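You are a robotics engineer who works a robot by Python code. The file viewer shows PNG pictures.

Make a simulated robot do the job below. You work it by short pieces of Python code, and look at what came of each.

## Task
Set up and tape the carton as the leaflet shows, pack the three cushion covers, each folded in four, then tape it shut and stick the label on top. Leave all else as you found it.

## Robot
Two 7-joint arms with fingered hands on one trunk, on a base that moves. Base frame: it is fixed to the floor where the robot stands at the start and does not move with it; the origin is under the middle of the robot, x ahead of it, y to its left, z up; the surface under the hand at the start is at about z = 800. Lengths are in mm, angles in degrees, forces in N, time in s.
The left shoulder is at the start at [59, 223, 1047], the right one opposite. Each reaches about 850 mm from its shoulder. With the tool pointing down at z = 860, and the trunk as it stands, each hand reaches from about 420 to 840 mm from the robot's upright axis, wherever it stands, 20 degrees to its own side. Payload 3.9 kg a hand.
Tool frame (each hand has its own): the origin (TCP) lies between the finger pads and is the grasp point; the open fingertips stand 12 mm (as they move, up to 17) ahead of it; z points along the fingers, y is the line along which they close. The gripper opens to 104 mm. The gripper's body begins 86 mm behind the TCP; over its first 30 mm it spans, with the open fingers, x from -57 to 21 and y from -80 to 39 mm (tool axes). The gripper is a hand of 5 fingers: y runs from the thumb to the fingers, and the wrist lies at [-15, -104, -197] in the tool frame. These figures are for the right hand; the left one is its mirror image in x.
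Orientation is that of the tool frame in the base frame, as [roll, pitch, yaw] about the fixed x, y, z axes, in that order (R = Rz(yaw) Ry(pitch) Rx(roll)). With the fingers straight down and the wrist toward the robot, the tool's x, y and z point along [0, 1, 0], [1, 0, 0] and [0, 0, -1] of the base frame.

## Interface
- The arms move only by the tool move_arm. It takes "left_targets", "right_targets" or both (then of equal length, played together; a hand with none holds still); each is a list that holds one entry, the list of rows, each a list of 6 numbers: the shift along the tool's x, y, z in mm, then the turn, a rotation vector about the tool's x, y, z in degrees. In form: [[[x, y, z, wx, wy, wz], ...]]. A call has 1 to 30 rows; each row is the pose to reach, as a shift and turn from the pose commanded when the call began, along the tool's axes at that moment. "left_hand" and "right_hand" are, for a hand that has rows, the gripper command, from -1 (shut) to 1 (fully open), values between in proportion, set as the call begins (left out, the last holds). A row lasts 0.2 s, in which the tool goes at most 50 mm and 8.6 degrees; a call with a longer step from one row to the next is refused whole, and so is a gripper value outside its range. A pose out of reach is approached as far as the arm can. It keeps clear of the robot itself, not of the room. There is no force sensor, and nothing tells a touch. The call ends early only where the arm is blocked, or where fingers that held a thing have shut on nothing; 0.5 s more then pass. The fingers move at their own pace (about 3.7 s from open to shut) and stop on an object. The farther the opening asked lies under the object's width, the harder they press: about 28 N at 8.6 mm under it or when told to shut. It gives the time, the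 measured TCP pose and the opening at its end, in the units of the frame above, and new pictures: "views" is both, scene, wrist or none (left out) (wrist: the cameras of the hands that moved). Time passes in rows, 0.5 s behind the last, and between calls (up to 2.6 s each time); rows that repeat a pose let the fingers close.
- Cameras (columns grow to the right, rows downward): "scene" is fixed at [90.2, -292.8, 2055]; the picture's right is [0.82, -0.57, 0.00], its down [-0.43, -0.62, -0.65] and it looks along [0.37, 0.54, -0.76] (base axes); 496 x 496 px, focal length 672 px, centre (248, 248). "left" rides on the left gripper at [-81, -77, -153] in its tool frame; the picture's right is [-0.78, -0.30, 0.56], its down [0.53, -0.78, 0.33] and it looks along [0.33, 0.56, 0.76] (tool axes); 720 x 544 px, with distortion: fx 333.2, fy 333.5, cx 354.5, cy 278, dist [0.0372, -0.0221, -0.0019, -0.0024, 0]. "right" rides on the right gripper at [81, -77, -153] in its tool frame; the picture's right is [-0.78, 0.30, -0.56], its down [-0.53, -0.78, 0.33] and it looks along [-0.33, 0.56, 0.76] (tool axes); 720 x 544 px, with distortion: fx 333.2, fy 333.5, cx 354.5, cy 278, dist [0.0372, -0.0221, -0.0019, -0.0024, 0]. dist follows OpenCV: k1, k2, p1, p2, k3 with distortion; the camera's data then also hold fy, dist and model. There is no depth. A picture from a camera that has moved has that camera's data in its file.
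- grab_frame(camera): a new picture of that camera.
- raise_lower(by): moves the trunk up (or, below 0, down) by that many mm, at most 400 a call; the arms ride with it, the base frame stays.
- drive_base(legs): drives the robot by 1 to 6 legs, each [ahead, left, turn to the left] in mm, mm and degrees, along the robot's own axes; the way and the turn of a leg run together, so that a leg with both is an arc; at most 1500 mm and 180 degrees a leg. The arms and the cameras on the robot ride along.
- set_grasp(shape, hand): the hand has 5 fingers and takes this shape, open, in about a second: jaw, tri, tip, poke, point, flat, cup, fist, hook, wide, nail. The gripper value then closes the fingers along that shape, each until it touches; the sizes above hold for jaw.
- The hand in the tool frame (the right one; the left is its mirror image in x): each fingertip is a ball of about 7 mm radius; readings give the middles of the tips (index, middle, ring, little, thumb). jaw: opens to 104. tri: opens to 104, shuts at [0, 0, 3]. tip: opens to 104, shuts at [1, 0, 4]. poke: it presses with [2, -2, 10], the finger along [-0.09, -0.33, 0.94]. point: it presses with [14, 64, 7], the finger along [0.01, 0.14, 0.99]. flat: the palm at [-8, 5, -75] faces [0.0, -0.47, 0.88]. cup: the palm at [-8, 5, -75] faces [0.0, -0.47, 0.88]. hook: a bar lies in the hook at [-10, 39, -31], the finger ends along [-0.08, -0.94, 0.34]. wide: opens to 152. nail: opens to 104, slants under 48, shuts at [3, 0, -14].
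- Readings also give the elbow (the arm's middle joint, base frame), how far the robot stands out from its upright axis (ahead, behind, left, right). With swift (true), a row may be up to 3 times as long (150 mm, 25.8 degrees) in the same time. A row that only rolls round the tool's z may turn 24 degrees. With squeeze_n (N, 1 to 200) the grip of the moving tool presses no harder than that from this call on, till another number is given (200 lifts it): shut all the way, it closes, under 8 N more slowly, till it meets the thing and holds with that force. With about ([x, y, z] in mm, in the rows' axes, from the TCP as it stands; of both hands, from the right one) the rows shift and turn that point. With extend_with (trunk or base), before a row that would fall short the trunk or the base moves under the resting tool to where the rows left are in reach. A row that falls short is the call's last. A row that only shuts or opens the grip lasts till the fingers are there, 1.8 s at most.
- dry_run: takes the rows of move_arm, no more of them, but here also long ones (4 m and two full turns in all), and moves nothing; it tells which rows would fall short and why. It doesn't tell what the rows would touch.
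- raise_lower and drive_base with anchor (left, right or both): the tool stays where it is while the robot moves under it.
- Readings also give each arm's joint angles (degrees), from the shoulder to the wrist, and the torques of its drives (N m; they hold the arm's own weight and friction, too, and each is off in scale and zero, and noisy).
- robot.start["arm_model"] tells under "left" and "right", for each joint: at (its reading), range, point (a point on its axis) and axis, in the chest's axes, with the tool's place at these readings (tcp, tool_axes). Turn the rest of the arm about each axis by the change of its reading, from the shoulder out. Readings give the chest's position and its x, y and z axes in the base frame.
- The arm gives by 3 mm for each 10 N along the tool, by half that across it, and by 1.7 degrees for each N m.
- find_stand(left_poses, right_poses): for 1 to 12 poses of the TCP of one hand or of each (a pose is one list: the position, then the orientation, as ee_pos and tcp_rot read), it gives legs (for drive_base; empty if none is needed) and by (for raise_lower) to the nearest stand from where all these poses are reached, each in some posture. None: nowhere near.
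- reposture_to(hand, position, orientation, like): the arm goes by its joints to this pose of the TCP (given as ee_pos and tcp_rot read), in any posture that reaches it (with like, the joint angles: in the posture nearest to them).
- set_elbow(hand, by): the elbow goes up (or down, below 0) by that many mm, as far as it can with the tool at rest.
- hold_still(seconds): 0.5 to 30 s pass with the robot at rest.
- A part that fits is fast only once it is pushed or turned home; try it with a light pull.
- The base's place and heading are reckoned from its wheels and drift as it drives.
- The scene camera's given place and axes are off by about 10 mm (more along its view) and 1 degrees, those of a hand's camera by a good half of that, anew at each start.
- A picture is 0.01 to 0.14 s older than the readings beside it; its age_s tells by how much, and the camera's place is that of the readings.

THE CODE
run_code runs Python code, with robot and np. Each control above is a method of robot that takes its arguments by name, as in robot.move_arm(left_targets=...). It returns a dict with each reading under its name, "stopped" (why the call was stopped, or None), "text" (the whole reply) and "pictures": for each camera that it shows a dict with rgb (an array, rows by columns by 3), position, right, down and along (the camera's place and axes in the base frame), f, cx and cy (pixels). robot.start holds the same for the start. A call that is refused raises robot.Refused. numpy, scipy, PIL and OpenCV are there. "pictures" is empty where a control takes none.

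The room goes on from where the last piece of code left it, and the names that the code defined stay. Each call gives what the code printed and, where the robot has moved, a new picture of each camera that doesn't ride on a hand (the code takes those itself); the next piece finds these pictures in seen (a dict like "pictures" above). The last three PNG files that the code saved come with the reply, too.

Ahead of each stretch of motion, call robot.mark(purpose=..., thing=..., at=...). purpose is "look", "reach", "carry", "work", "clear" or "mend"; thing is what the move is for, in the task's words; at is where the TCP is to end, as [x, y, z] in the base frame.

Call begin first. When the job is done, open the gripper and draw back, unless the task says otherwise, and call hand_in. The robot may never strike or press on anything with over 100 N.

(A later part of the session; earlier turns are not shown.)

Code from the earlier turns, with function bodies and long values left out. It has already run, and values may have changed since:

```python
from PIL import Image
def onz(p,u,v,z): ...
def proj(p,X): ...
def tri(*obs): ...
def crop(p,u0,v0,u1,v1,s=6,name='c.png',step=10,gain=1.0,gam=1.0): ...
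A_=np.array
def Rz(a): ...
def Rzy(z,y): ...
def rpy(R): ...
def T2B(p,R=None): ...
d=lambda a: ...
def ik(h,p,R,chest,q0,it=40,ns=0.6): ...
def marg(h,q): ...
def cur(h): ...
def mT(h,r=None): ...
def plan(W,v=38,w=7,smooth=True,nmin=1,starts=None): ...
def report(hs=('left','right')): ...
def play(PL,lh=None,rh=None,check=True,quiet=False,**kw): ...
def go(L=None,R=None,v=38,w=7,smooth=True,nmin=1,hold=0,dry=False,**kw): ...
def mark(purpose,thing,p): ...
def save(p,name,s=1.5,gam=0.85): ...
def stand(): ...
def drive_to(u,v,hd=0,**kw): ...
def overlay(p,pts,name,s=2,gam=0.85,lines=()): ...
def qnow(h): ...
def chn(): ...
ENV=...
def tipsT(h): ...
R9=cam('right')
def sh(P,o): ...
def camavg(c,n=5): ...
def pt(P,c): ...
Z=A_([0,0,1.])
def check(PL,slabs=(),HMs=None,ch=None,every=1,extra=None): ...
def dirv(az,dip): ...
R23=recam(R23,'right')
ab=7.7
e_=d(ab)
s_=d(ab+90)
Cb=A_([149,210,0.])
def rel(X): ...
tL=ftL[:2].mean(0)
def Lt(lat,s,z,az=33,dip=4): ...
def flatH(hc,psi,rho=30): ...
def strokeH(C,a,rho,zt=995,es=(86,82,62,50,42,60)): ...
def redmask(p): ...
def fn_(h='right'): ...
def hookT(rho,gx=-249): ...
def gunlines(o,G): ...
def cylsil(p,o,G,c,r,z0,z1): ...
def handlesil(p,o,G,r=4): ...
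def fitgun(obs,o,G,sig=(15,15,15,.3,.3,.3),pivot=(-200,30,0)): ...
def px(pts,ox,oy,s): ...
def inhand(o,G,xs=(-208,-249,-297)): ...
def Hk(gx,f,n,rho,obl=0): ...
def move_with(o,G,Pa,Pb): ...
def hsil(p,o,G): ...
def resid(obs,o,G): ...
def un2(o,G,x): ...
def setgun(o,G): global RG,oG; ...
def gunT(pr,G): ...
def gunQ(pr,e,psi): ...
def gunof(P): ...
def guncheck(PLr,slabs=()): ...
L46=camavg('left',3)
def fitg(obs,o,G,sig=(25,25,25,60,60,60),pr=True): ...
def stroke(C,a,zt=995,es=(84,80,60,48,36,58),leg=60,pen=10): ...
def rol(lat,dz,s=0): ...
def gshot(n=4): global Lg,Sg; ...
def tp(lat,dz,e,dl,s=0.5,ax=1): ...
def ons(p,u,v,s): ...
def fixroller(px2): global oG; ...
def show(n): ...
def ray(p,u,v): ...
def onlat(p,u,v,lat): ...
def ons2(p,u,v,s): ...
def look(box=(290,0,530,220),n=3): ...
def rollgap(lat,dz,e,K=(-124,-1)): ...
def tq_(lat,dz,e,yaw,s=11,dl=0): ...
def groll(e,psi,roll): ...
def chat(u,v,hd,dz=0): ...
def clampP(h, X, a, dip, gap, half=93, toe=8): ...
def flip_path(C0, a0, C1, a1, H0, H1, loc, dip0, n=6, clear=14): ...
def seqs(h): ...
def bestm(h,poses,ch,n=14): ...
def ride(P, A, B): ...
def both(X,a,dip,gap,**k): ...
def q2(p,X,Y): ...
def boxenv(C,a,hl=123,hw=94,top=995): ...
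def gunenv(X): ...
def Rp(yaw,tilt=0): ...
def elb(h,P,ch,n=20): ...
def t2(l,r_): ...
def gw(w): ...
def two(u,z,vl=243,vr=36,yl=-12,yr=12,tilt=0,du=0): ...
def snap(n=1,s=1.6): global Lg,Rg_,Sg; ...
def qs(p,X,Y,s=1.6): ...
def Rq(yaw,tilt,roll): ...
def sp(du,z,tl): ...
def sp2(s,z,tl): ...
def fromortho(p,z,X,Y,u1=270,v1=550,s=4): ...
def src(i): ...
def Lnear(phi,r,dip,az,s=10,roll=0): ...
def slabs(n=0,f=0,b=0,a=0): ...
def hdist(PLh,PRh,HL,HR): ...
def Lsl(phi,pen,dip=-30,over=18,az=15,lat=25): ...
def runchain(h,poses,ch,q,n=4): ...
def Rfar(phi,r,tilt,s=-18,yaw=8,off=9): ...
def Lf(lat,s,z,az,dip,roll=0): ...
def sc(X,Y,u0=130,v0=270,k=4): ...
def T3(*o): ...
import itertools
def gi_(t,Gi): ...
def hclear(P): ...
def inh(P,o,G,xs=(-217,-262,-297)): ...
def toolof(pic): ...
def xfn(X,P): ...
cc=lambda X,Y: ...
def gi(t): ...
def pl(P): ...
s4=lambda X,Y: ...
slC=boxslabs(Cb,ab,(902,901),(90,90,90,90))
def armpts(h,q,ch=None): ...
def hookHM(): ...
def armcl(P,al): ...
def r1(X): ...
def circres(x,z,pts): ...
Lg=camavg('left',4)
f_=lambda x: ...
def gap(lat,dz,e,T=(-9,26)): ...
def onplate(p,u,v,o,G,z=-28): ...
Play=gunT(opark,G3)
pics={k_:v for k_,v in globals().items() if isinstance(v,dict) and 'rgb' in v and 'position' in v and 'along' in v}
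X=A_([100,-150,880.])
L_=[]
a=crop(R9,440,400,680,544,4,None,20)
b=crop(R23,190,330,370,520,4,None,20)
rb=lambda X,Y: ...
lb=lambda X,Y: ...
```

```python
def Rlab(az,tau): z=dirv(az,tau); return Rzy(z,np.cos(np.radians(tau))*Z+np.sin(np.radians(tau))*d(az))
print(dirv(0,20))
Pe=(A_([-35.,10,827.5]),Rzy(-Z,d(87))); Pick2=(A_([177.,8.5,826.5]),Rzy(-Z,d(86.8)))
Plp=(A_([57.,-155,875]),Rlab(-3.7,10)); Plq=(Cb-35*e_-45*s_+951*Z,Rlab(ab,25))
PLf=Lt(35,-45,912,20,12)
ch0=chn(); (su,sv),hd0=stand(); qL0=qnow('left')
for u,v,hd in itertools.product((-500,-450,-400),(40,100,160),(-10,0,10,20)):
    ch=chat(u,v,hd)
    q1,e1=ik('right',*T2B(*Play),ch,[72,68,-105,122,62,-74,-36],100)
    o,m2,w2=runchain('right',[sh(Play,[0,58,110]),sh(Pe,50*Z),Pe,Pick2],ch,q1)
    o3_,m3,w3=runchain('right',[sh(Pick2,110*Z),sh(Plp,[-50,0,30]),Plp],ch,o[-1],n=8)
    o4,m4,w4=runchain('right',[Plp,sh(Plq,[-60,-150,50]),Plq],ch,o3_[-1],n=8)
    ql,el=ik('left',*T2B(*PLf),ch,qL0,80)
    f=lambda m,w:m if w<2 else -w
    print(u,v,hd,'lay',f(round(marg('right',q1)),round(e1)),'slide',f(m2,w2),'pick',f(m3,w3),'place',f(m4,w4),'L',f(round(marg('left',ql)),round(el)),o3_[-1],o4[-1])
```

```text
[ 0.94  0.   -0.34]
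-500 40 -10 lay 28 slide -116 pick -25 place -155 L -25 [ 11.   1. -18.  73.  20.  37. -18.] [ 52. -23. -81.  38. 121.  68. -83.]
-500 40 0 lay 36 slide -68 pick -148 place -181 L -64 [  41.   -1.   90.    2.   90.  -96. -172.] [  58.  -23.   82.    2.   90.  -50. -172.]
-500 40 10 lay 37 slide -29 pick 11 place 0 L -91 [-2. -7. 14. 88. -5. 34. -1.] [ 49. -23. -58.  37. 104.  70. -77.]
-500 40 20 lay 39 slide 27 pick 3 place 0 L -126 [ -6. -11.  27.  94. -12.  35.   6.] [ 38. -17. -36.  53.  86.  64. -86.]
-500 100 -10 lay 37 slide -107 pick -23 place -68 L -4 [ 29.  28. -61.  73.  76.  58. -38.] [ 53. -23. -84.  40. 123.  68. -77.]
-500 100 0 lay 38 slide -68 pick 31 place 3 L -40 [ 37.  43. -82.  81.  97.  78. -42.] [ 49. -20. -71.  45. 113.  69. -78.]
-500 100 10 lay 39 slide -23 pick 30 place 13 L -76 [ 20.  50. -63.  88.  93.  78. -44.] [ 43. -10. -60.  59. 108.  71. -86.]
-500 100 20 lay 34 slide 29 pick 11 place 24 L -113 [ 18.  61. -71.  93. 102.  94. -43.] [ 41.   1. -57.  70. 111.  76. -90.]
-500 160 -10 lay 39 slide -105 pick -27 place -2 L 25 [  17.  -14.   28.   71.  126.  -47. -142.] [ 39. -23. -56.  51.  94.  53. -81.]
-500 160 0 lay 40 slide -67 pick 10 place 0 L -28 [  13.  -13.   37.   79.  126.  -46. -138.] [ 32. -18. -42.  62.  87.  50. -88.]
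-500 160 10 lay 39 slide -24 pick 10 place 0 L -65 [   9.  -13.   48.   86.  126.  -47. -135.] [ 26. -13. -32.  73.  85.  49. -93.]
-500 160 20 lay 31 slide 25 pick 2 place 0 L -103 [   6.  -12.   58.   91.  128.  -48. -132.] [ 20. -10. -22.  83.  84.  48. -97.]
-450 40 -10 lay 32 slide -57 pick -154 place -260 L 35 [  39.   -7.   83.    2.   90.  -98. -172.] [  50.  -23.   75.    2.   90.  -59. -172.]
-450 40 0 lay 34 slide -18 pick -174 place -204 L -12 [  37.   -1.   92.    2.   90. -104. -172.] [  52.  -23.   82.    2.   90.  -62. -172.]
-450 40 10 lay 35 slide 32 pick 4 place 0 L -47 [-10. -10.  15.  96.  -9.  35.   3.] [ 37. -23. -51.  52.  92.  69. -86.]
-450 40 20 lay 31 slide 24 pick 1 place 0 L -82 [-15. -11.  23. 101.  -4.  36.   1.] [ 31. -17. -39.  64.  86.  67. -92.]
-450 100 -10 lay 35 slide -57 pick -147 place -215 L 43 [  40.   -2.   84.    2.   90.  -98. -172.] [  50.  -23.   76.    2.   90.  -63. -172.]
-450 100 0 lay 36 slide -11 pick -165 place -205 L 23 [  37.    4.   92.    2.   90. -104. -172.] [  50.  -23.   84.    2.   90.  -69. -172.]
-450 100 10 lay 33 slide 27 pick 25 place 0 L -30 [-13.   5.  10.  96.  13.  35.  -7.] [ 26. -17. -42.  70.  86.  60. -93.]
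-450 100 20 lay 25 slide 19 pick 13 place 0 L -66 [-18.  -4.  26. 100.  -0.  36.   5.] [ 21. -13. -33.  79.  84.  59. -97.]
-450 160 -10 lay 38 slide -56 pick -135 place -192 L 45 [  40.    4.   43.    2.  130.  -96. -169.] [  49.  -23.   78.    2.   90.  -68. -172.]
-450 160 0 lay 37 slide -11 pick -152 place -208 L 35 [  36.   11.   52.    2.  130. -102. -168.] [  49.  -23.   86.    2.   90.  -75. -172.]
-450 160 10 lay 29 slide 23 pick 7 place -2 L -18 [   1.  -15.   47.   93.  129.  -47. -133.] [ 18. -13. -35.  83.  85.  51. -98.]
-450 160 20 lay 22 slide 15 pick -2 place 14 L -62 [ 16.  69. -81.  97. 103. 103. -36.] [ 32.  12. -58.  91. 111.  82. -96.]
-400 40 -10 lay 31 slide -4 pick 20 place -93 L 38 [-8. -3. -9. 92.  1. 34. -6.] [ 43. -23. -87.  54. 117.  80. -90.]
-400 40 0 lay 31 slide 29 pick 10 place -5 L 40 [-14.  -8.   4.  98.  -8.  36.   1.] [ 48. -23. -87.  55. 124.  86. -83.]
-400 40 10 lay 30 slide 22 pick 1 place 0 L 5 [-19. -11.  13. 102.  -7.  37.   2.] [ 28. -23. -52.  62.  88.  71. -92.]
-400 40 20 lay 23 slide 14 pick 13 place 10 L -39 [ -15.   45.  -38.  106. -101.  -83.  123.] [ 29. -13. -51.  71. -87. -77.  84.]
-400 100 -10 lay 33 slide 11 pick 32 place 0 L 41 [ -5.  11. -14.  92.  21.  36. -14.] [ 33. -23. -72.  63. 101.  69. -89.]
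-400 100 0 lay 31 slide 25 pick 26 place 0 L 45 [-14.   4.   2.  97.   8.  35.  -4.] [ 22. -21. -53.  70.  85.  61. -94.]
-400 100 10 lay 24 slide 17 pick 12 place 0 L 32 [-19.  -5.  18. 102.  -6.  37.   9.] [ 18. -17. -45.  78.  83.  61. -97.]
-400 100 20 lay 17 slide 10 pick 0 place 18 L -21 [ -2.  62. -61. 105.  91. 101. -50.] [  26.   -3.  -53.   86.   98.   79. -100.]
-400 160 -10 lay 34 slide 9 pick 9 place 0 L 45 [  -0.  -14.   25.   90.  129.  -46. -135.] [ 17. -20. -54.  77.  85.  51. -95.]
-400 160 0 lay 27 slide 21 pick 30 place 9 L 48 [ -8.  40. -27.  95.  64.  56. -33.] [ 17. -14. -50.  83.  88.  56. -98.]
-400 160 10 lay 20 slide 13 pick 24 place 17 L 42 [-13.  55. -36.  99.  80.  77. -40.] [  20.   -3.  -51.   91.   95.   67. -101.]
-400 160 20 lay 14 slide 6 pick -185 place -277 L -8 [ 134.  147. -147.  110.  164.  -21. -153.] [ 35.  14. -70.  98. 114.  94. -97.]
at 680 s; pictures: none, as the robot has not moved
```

```python
ST0=(su,sv,hd0); ST1=(-405,185,5)
Gpost=gunT([215,15,925.],groll(58,-3,-15)); Gpre=ride(Gpost,ST1,ST0); print(gunof(Gpre)[0].round())
Wg=[gunT([-14,295,882.],groll(52,-4,0)),gunT([15,200,925.],groll(55,3,-2)),gunT([120,140,935.],groll(57,11,-8)),Gpre]
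Lc=cur('left'); Lpost=Lt(10,70,985,35,8); Lpre=ride(Lpost,ST1,ST0); print(rel(pt(Lpre,tL)))
Lpre=sh(Lc,[-8,8,70])
Lw=[sh(Lc,20*Z),sh(Lc,[-3,3,45]),sh(Lc,[-6,6,62]),Lpre]
PL=plan({'right':Wg,'left':Lw},v=38,w=7); check(PL,slC); guncheck(PL['right'],slC)
for P_ in PL['right']:
    o,G=gunof(P_); print(o.round(),(o+G@A_([-105,57,0])).round(),P_[0].round(),pt(P_,[-15,-104,-197]).round())
go(R=Wg,L=Lw,dry=True);
print('left after',rel(pt(ride(Lpre,ST0,ST1),tL)))
```

```text
[256. 129. 925.]
[-91. 131. 985.]
right n 14 ikerr 0 marg 1 q [ 67.  48. -48.  81. 144. -78. -12.] {'shelf': (112, 'wrist', 13)}
left n 14 ikerr 0 marg 43 q [ 59.  30. -50.  59. 113. -66. -73.] {'table': (97, 'fing', 0), 'box': (-7, 'fing', 0)}
hands 132 0
gun {'table': (52, 0), 'shelf': (105, 13), 'box': (12, 5), 'left': (54, 0)}
[ -3. 308. 864.] [-21. 310. 982.] [-175.  379. 1078.] [-152.  158. 1100.]
[-13. 290. 887.] [ -33.  291. 1004.] [-189.  357. 1099.] [-162.  137. 1121.]
[ -8. 265. 903.] [ -27.  266. 1021.] [-185.  327. 1116.] [-149.  107. 1139.]
[ -1. 239. 914.] [ -18.  240. 1032.] [-176.  295. 1130.] [-133.   78. 1153.]
[  8. 214. 922.] [  -7.  215. 1040.] [-165.  264. 1141.] [-112.   49. 1165.]
[ 23. 190. 927.] [  10.  192. 1046.] [-150.  233. 1148.] [ -84.   22. 1173.]
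[ 47. 171. 931.] [  35.  174. 1049.] [-126.  208. 1153.] [ -48.    0. 1181.]
[ 75. 156. 933.] [  63.  160. 1052.] [ -98.  186. 1156.] [  -9.  -16. 1187.]
[105. 144. 935.] [  94.  149. 1054.] [ -68.  168. 1158.] [  33.  -28. 1192.]
[138. 136. 935.] [ 126.  143. 1054.] [ -37.  153. 1158.] [  77.  -36. 1195.]
[171. 130. 933.] [ 159.  138. 1052.] [  -4.  140. 1157.] [ 122.  -40. 1196.]
[204. 127. 931.] [ 192.  137. 1049.] [  29.  129. 1154.] [ 167.  -42. 1197.]
[239. 128. 927.] [ 226.  138. 1046.] [  63.  121. 1150.] [ 212.  -39. 1196.]
[256. 129. 925.] [ 243.  140. 1043.] [  80.  119. 1148.] [ 234.  -37. 1195.]
14 rows: every row is in reach
left fingertips at the last pose, as now bent (base frame): [[395.0, 372.0, 973.0], [419.0, 381.0, 973.0], [426.0, 404.0, 974.0], [422.0, 437.0, 975.0], [342.0, 381.0, 977.0]]
right fingertips at the last pose, as now bent (base frame): [[433.0, 116.0, 1175.0], [444.0, 117.0, 1162.0], [451.0, 121.0, 1149.0], [452.0, 134.0, 1131.0], [404.0, 152.0, 1226.0]]
left after [ 30. -21. 973.]
at 680 s; pictures: scene
```

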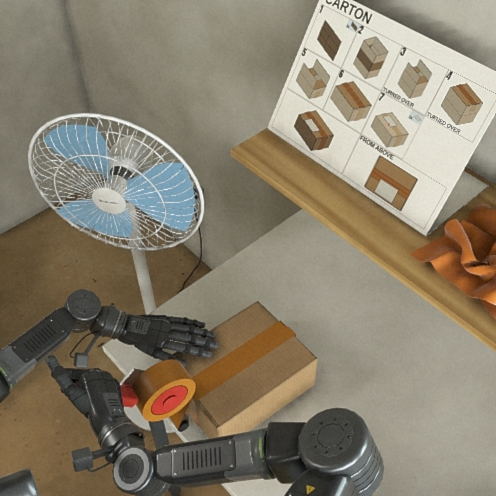

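```python
mark('carry','tape gun',Gpre[0])
go(R=[Wg[0]],v=30)
o,G=gshot(3)
save(Lg,'l.png',1.6)
```

```text
R p [-189.5  363.7 1093.4] dp [-0.1  0.7 -1. ] dr [-0.3 -0.1 -0.1] w 7.6 q [ 100.   14. -112.  128.  163.   57.  -19.] tq [11.6  0.8  9.4  0.1 -1.1  0.9 -0.4]
model roller [-172.  -22.  882.]
at 681 s; pictures: scene, l.png
```

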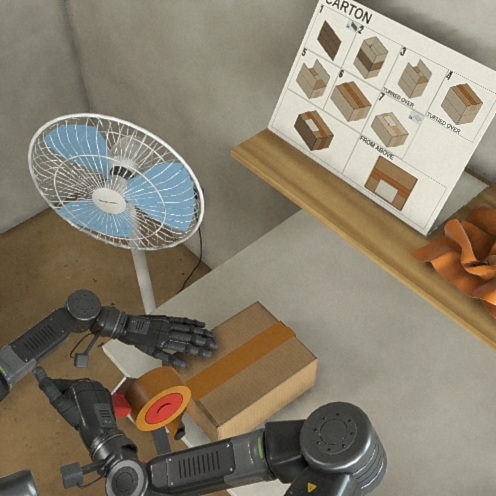

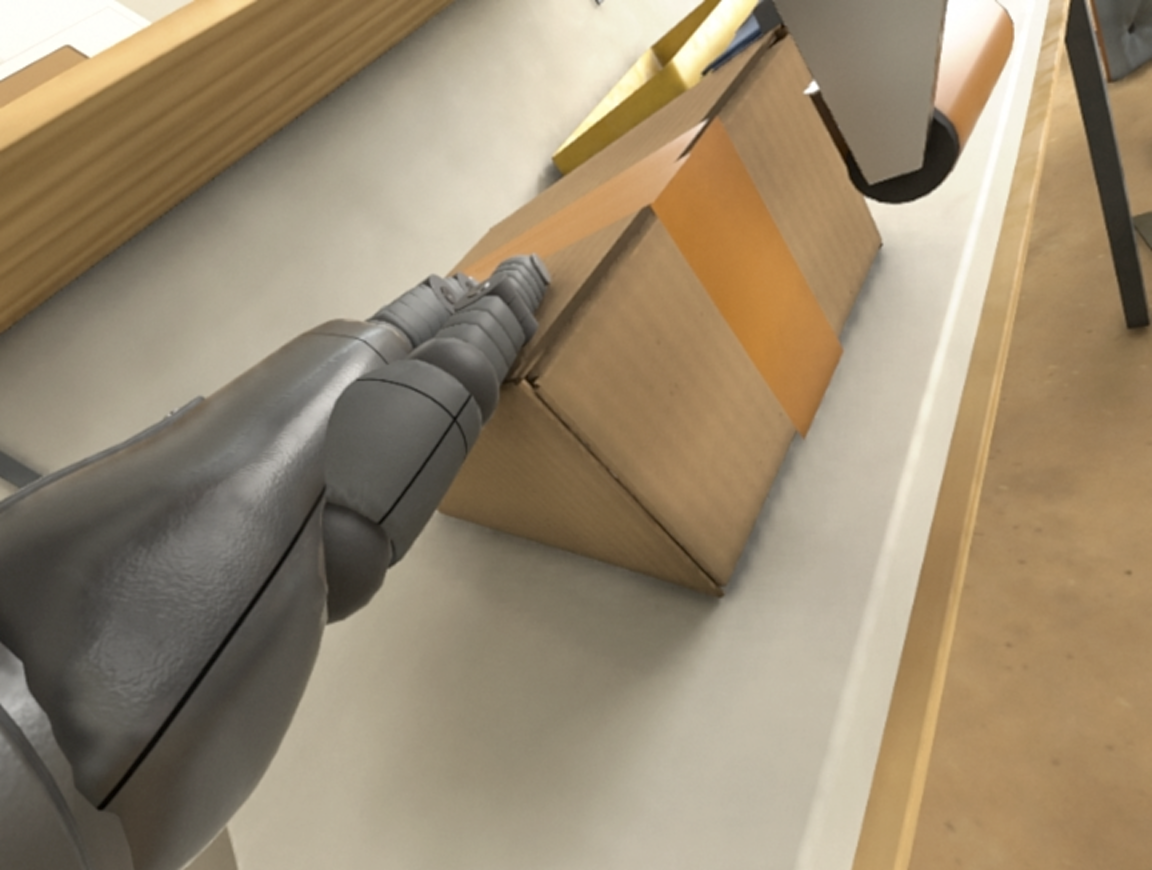

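```python
Wg2=[gunT([8,205,932.],groll(55,3,-2)),gunT([120,138,937.],groll(57,11,-8)),Gpre]
Lw=[sh(Lc,35*Z),sh(Lc,[-5,5,60]),Lpre]
PL=plan({'right':Wg2,'left':Lw},v=38,w=7); check(PL,slC); guncheck(PL['right'],slC)
mark('carry','tape gun',Gpost[0])
play(PL); fn_()
Sg=camavg('scene',5); Lg=camavg('left',2); save(Lg,'l.png',1.6); crop(Sg,140,270,420,480,4,'s.png',gam=0.8)
```

```text
right n 13 ikerr 0 marg 1 q [ 67.  48. -49.  80. 144. -78. -12.] {'shelf': (112, 'wrist', 12)}
left n 13 ikerr 0 marg 42 q [ 60.  30. -51.  59. 114. -65. -73.] {'table': (94, 'fing', 0), 'box': (-7, 'fing', 0)}
hands 159 0
gun {'table': (79, 0), 'shelf': (105, 12), 'box': (19, 4), 'left': (75, 0)}
R p [  81.   119.9 1147.3] dp [ 0.5  1.3 -0.3] dr [-0.2  0.1  0.1] w 7.6 q [ 70.  50. -54.  81. 147. -77. -14.] tq [15.   2.2  9.5  1.7  1.1  0.9 -0.3]
L p [ 74.  423.7 911. ] dp [-1.1  1.4  0.3] dr [ 0.1 -0.1  0.1] w 0.0 q [ 63.  33. -60.  60. 121. -61. -75.] tq [17.   2.   6.2  2.7  0.9  0.3 -0.1]
x,f,n [[7.0, 5.0, 27.0], [-10.0, -1.0, 26.0], [-27.0, 1.0, 27.0], [-44.0, 11.0, 33.0], [53.0, 52.0, 11.0]] w 7.6
at 685 s; pictures: scene, l.png, s.png
```

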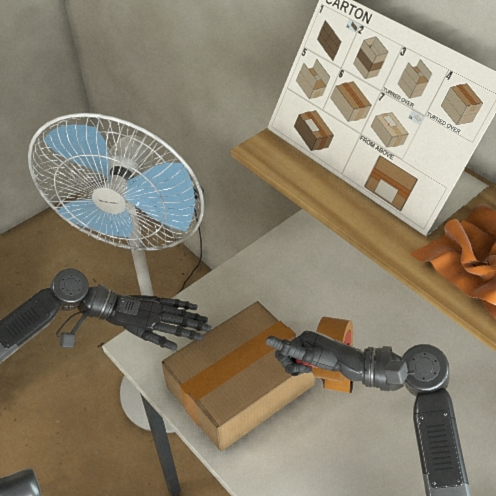

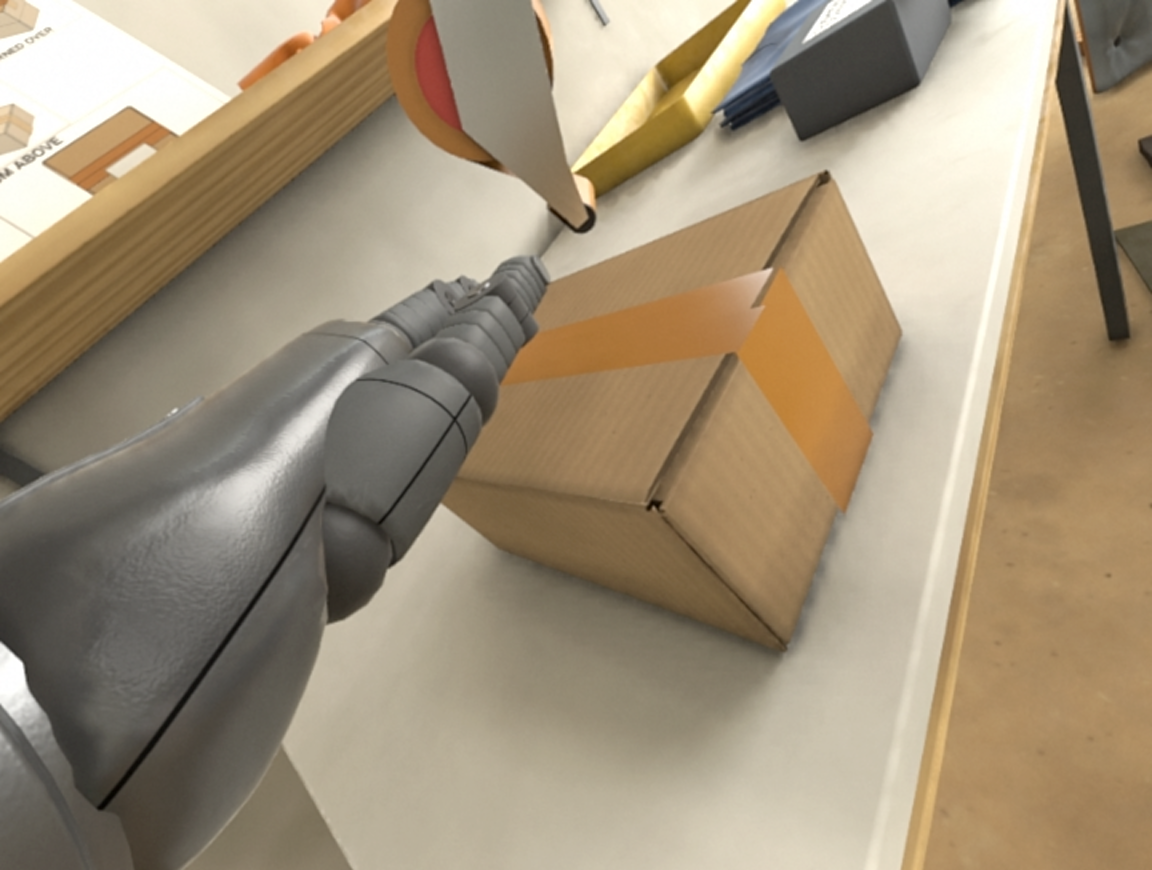

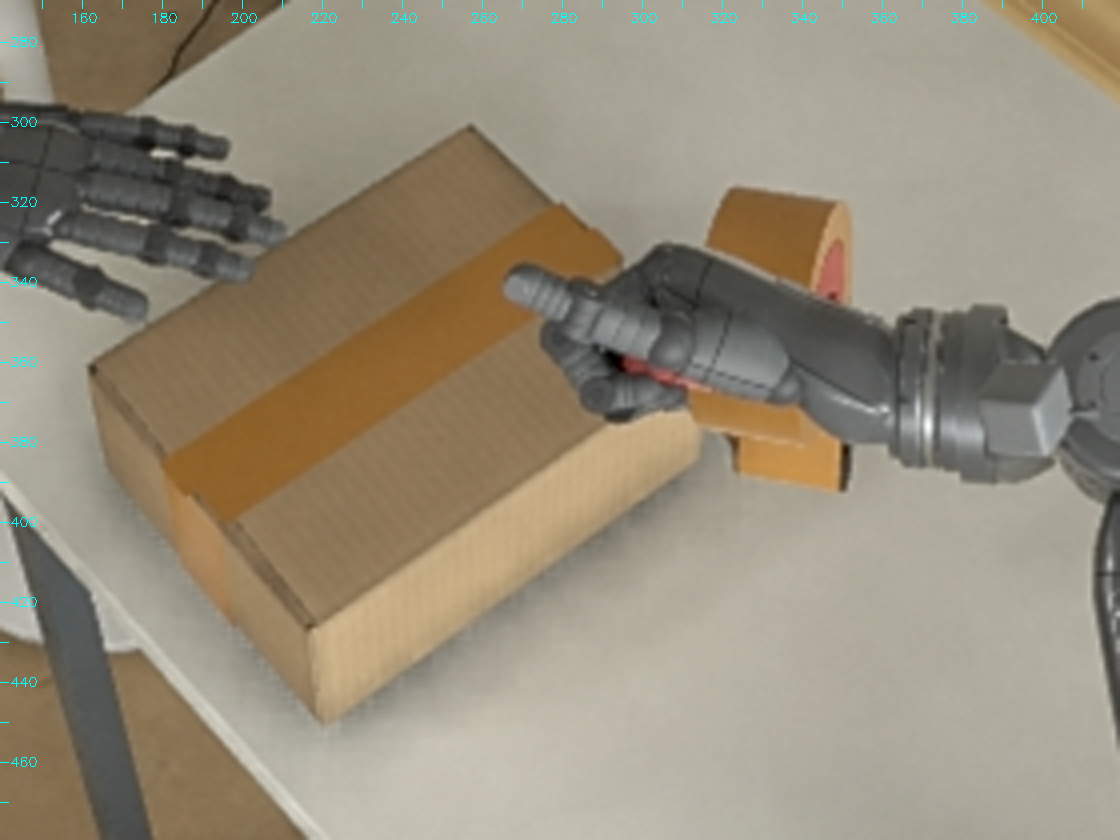

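```python
Sg=camavg('scene',10); crop(Sg,262,308,312,352,20,'c.png',10,gam=0.75)
mark('carry','tape gun',Gpost[0])
r=drive_to(*ST1); report(); fn_()
Lg=camavg('left',3); Sg=camavg('scene',6); Rg_=camavg('right',2)
o,G=gunof(mT('right')); print(o.round(),rel(tipsT('left')))
overlay(Lg,{},'l.png',1.6,lines=gunlines(o,G)); c=overlay(Sg,{},None,4,lines=gunlines(o,G)); Image.fromarray(c[270*4:,140*4:470*4]).save('s.png')
```

```text
stand (array([-410. ,  185.8]), np.float64(5.1)) None
L p [162.8 351.  911.3] dp [0. 0. 0.] dr [0. 0. 0.] w 0.0 q [ 63.  33. -60.  60. 121. -61. -75.] tq [16.5  3.   6.3  2.6  1.   0.2 -0.1]
R p [  48.3   68.8 1147.5] dp [0. 0. 0.] dr [0. 0. 0.] w 7.6 q [ 70.  50. -53.  81. 147. -76. -14.] tq [14.6  2.   9.1  2.   1.2  1.  -0.4]
x,f,n [[7.0, 5.0, 27.0], [-10.0, -1.0, 26.0], [-27.0, 1.0, 27.0], [-44.0, 11.0, 33.0], [53.0, 52.0, 11.0]] w 7.6
[214.  10. 925.] [[ 16. -24. 973.]
 [ 42. -27. 973.]
 [ 57.  -9. 969.]
 [ 69.  21. 976.]
 [-28.   7. 978.]]
at 686 s; pictures: scene, c.png, l.png, s.png
```

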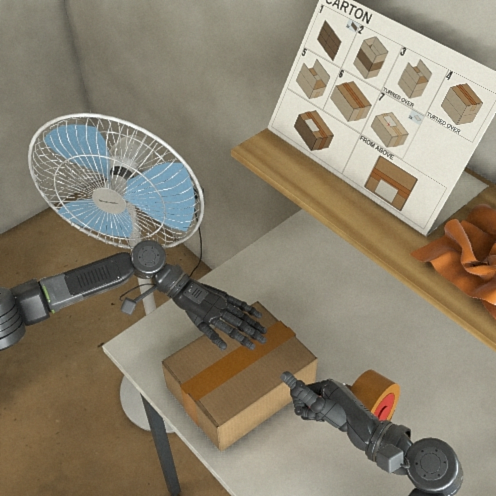

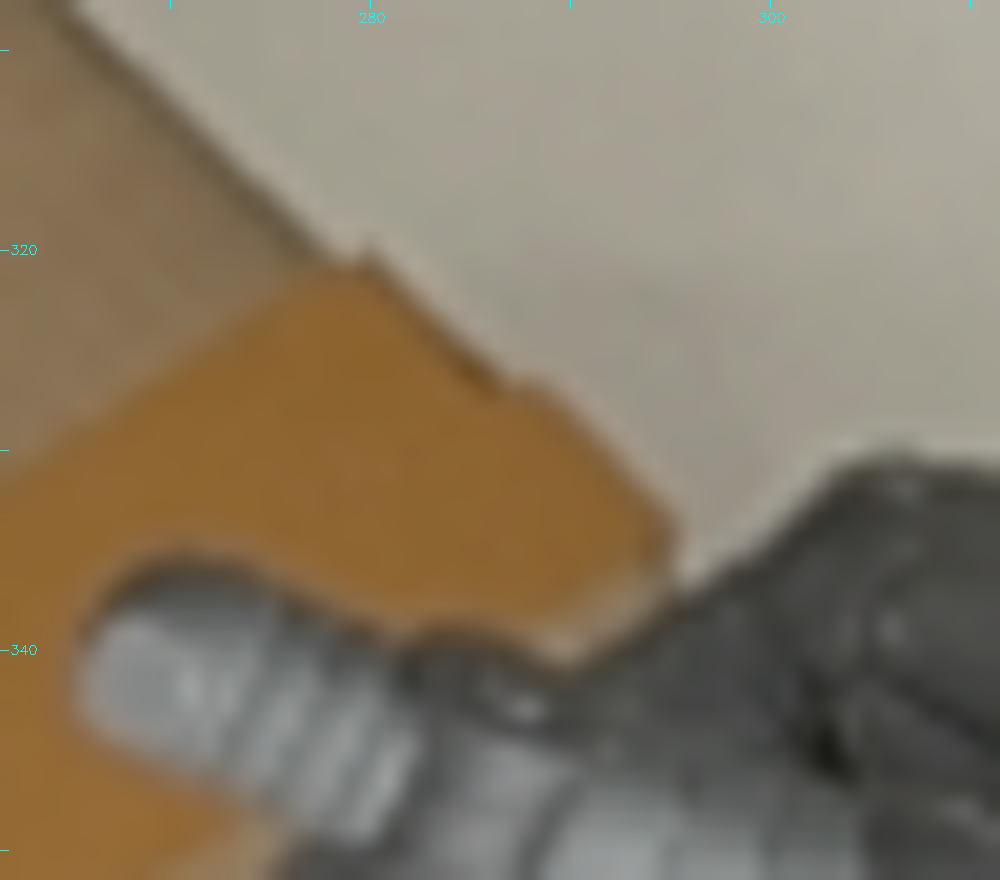

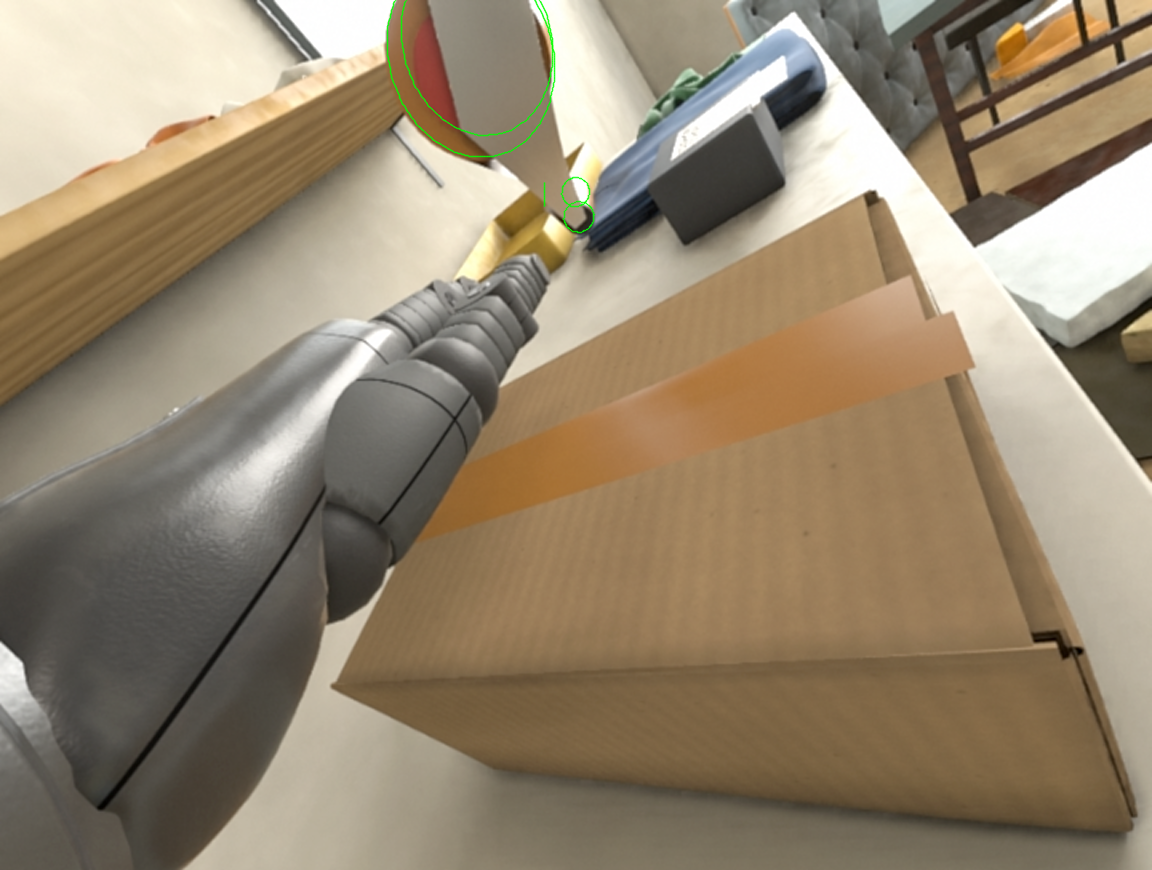

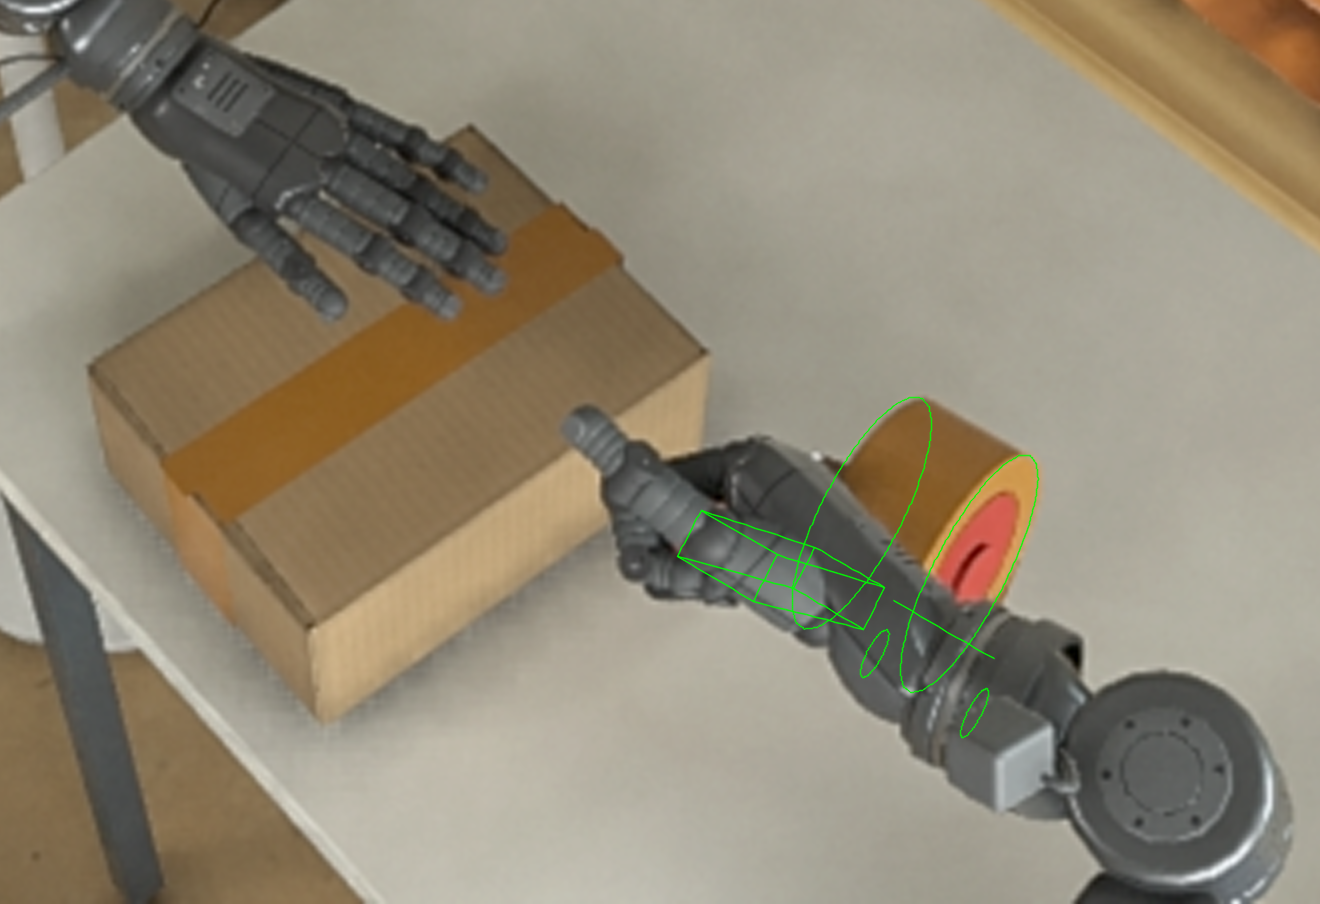

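```python
G3=Rz(-2.8); hf=A_([27,4,829.]); opark=hf+G3@A_([168,-30,0.]); print(opark)
Wg=[gunT([200,-12,912.],groll(28,-3,-50)),gunT(opark+[0,2,58],groll(6,-3,-82)),gunT(opark+[0,0,30],G3)]
PL=plan({'right':Wg},v=36,w=7); check(PL,slC); guncheck(PL['right'],slC)
go(R=Wg+[gunT(opark,G3)],dry=True)
mark('carry','tape gun',gunT(opark,G3)[0])
play(PL); fn_()
Lg=camavg('left',3); Sg=camavg('scene',6); Rg_=camavg('right',2)
o,G=gunof(mT('right')); print(o.round())
b=overlay(Lg,{},None,3,lines=gunlines(o,G)); Image.fromarray(b[:620,950:2160]).save('o2.png')
c=overlay(Sg,{},None,8,lines=gunlines(o,G)); Image.fromarray(c[430*8:,260*8:410*8]).save('o3.png'); overlay(Rg_,{},'r.png',1.5,lines=gunlines(o,G));
```

```text
[193.33 -34.17 829.  ]
right n 15 ikerr 0 marg 20 q [ 56.  52. -83. 121.  59. -86. -15.] {'table': (35, 'fing', 14), 'disp': (114, 'fing', 14)}
gun {'table': (30, 14), 'disp': (44, 14)}
16 rows: every row is in reach
right fingertips at the last pose, as now bent (base frame): [[239.0, -12.0, 813.0], [256.0, -10.0, 818.0], [272.0, -8.0, 818.0], [290.0, -8.0, 806.0], [189.0, 14.0, 774.0]]
R p [-84.7 -29.7 803.5] dp [0.2 1.8 0.1] dr [-0.3  0.1  0.1] w 7.6 q [ 57.  52. -84. 122.  59. -86. -16.] tq [11.   3.4  7.5  3.  -0.2  0.6 -0.1]
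x,f,n [[7.0, 5.0, 27.0], [-10.0, -1.0, 26.0], [-27.0, 1.0, 27.0], [-44.0, 11.0, 33.0], [52.0, 53.0, 11.0]] w 7.6
[194. -31. 859.]
at 690 s; pictures: scene, o2.png, o3.png, r.png
```

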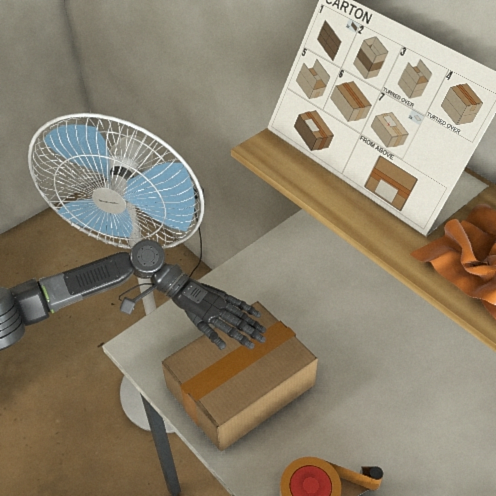

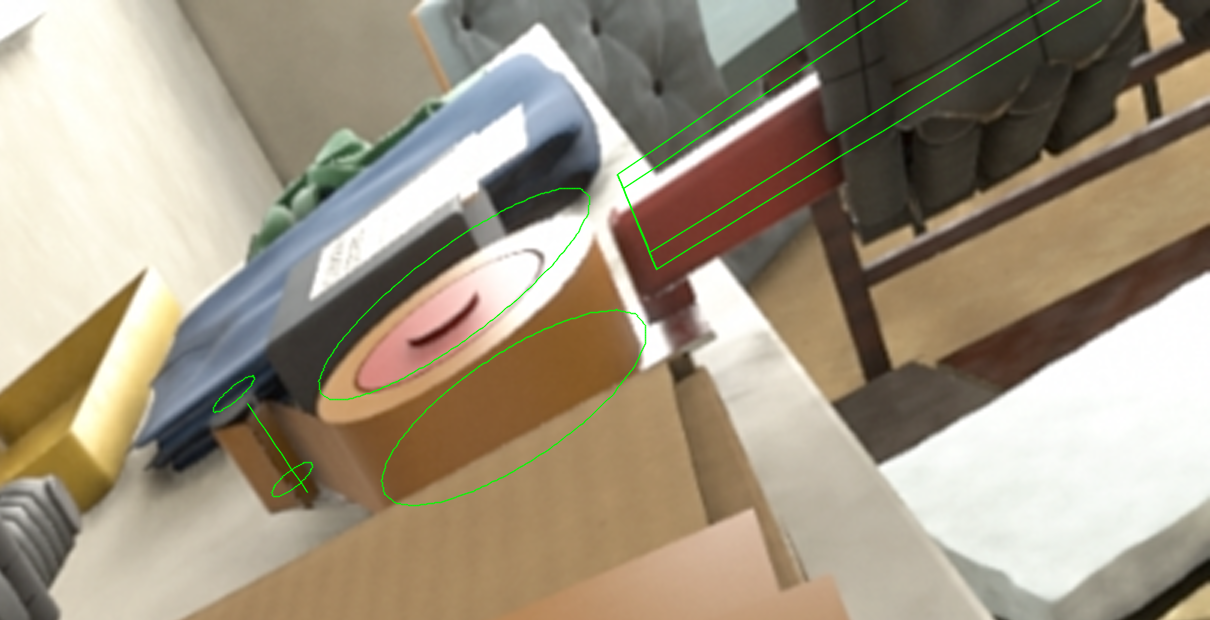

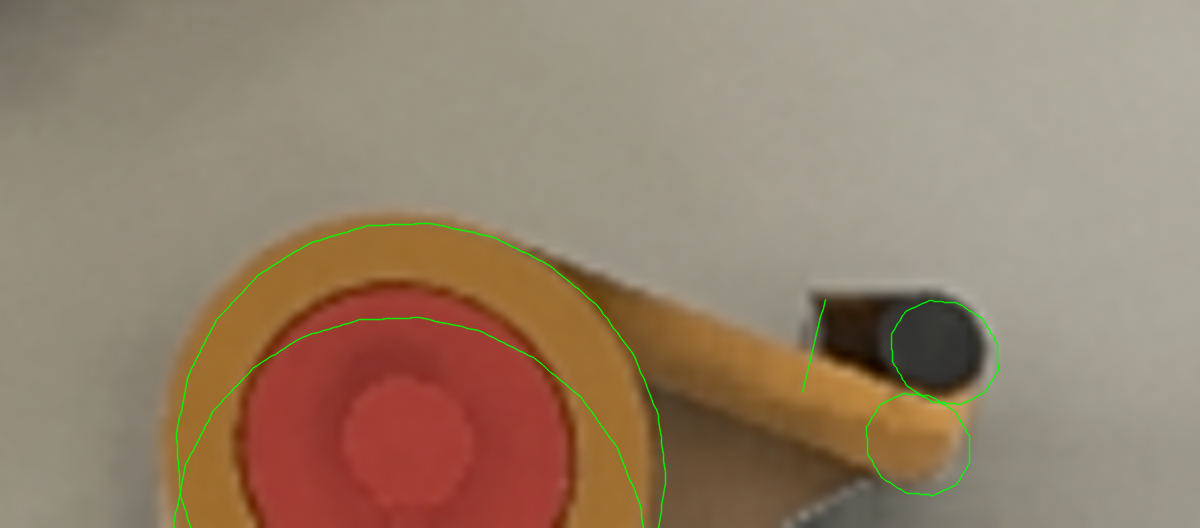

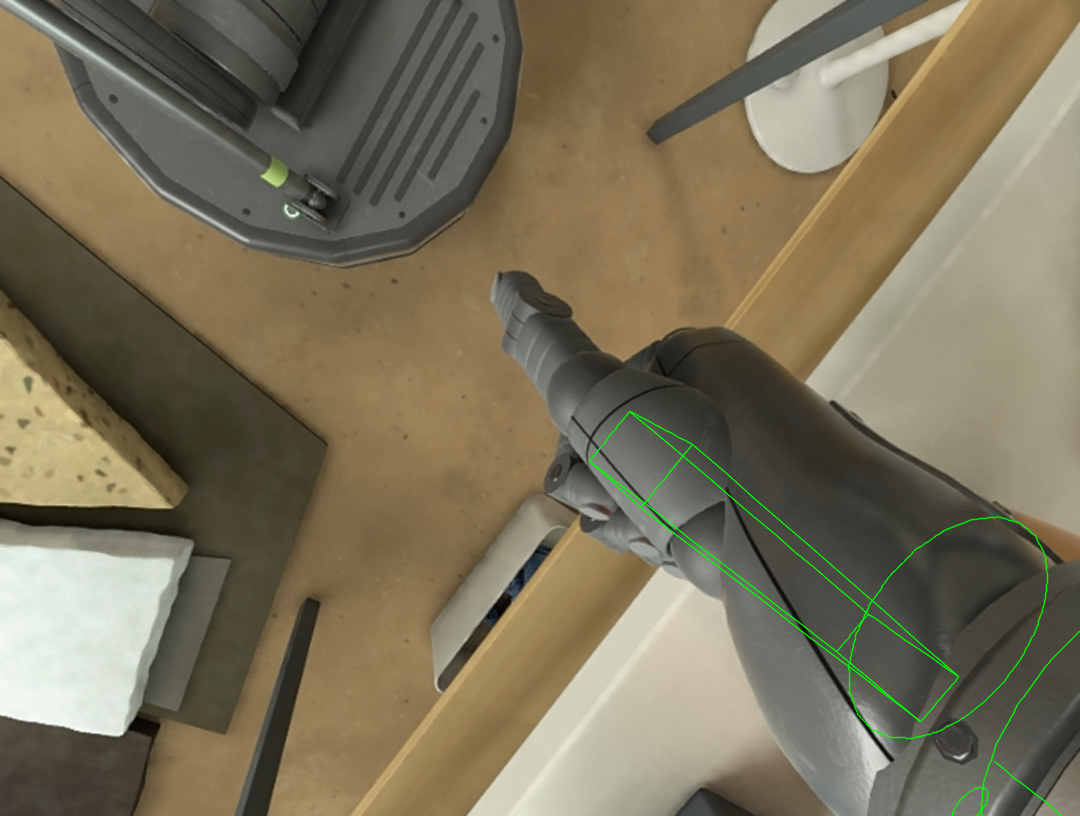

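```python
pl_=lambda pts:px(pts,950/3,0,3)
obs=[(Lg,'top',pl_([(319,410),(345,422),(420,400),(500,350),(560,295),(595,240)])),(Lg,'hub',pl_([(357,382),(380,390),(470,345),(543,265),(520,250),(420,305)])),
 (Lg,'handle',pl_([(612,220),(640,285),(720,255),(835,188),(660,178),(800,85)])),(Lg,'roller',pl_([(212,428),(270,510),(240,470)])),
 (Sg,'top',px([(162,430),(210,305),(400,212),(575,275),(655,450)],260,430,8)),(Sg,(-105,57,30),px([(408,440)],260,430,8)[0]),(Sg,(0,0,26),px([(935,342)],260,430,8)[0])]
o11,G11=fitg(obs,o,G,sig=(8,8,8,10,10,10)); print(o11.round(1),rpy(G11),(o11+G11@A_([-105,57,0])).round(1),(o11+G11@A_([-230,30,0])).round(1)); inhand(o11,G11,(-217,-262,-297))
b=overlay(Lg,{},None,3,lines=gunlines(o11,G11)); Image.fromarray(b[:620,950:2160]).save('o2.png')
```

```text
res [-0.6  0.4 -0.5 -0.8 -0.5 -0.3 -0.2  0.6  0.7  0.8 -0.3  0.2 -0.1  0.6  0.1  0.3  0.9 -0.1 -0.4 -0.1 -0.5 -0.8 -0.3 -0.1 -0.7 -0.2  0.4 -0.7 -0.3 -0.9]
roller [196.5 -26.5 855.3] e -177.1 psi -113.3 lean 88.9
[196.5 -26.5 855.3] [-0.39 -1.03 -2.62] [ 94.3  35.2 853.1] [-31.8  14.  851. ]
handle x,f,n [[-67.1, 3.6, 11.8], [-22.2, 4.4, 9.5], [12.7, 5.1, 7.7]]
rho -39.7
at 690 s; pictures: o2.png
```

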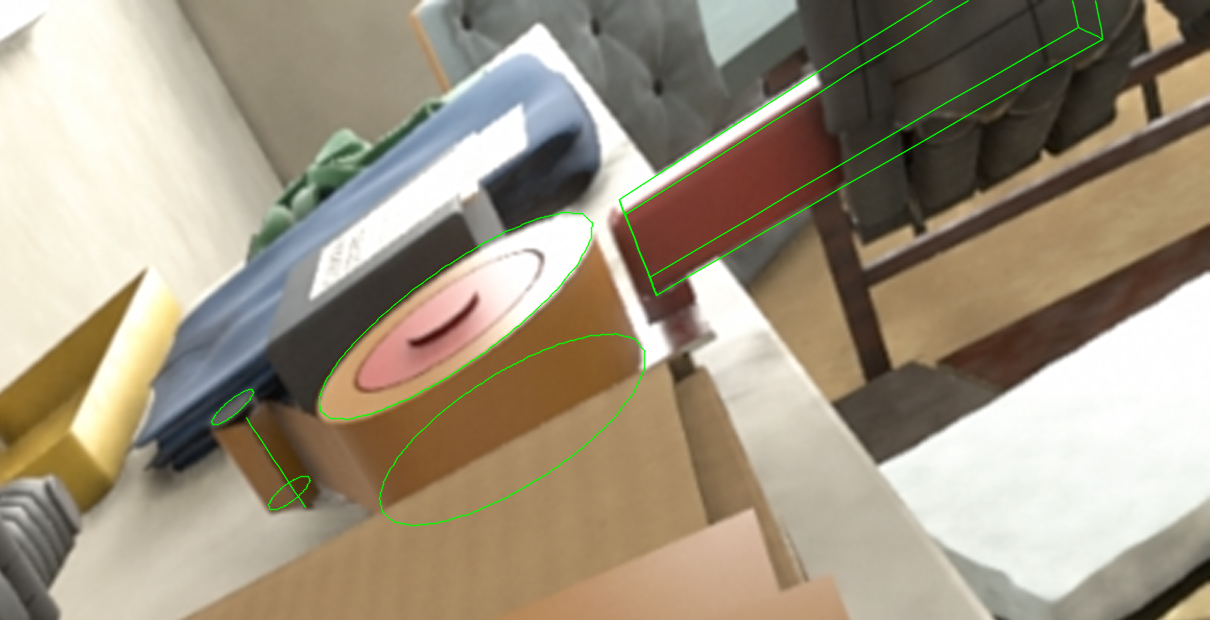

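```python
Pl=sh(cur('right'),[0,0,-22.5])
mark('carry','tape gun',Pl[0])
go(R=[Pl],v=9)
mark('clear','tape gun',Pl[0]+[0,42,110])
go(R=[Pl],v=4,hold=1,rh=1); fn_()
Lg=camavg('left',3); Sg=camavg('scene',4); Rg_=camavg('right',2)
o3=A_([196.5,-26.5,829]); G3=Rz(-2.6)
b=overlay(Lg,{},None,3,lines=gunlines(o3,G3)); Image.fromarray(b[:620,950:2160]).save('o2.png')
c=overlay(Sg,{},None,8,lines=gunlines(o3,G3)); Image.fromarray(c[430*8:,260*8:410*8]).save('o3.png'); overlay(Rg_,{},'r.png',1.5,lines=gunlines(o3,G3)); print(tipsT('right').round())
```

```text
R p [-85.4 -30.1 781.1] dp [-0.5  1.3  0.2] dr [0.  0.  0.1] w 7.6 q [ 56.  52. -86. 119.  57. -82. -16.] tq [10.4  2.5  7.8  3.8 -0.4  0.4 -0. ]
R p [-84.4 -28.9 782.3] dp [0.5 2.5 1.4] dr [ 0.3 -0.2  0.3] w 40.0 q [ 56.  52. -86. 119.  57. -82. -16.] tq [ 9.1  3.5  6.1  2.  -0.   0.3 -0. ]
x,f,n [[8.0, 52.0, 39.0], [-10.0, 59.0, 43.0], [-28.0, 51.0, 41.0], [-48.0, 35.0, 33.0], [50.0, 54.0, 9.0]] w 40.0
[[ -93.    6.  773.]
 [ -75.    6.  766.]
 [ -57.    5.  775.]
 [ -37.    6.  793.]
 [-135.   34.  783.]]
at 693 s; pictures: scene, o2.png, o3.png, r.png
```

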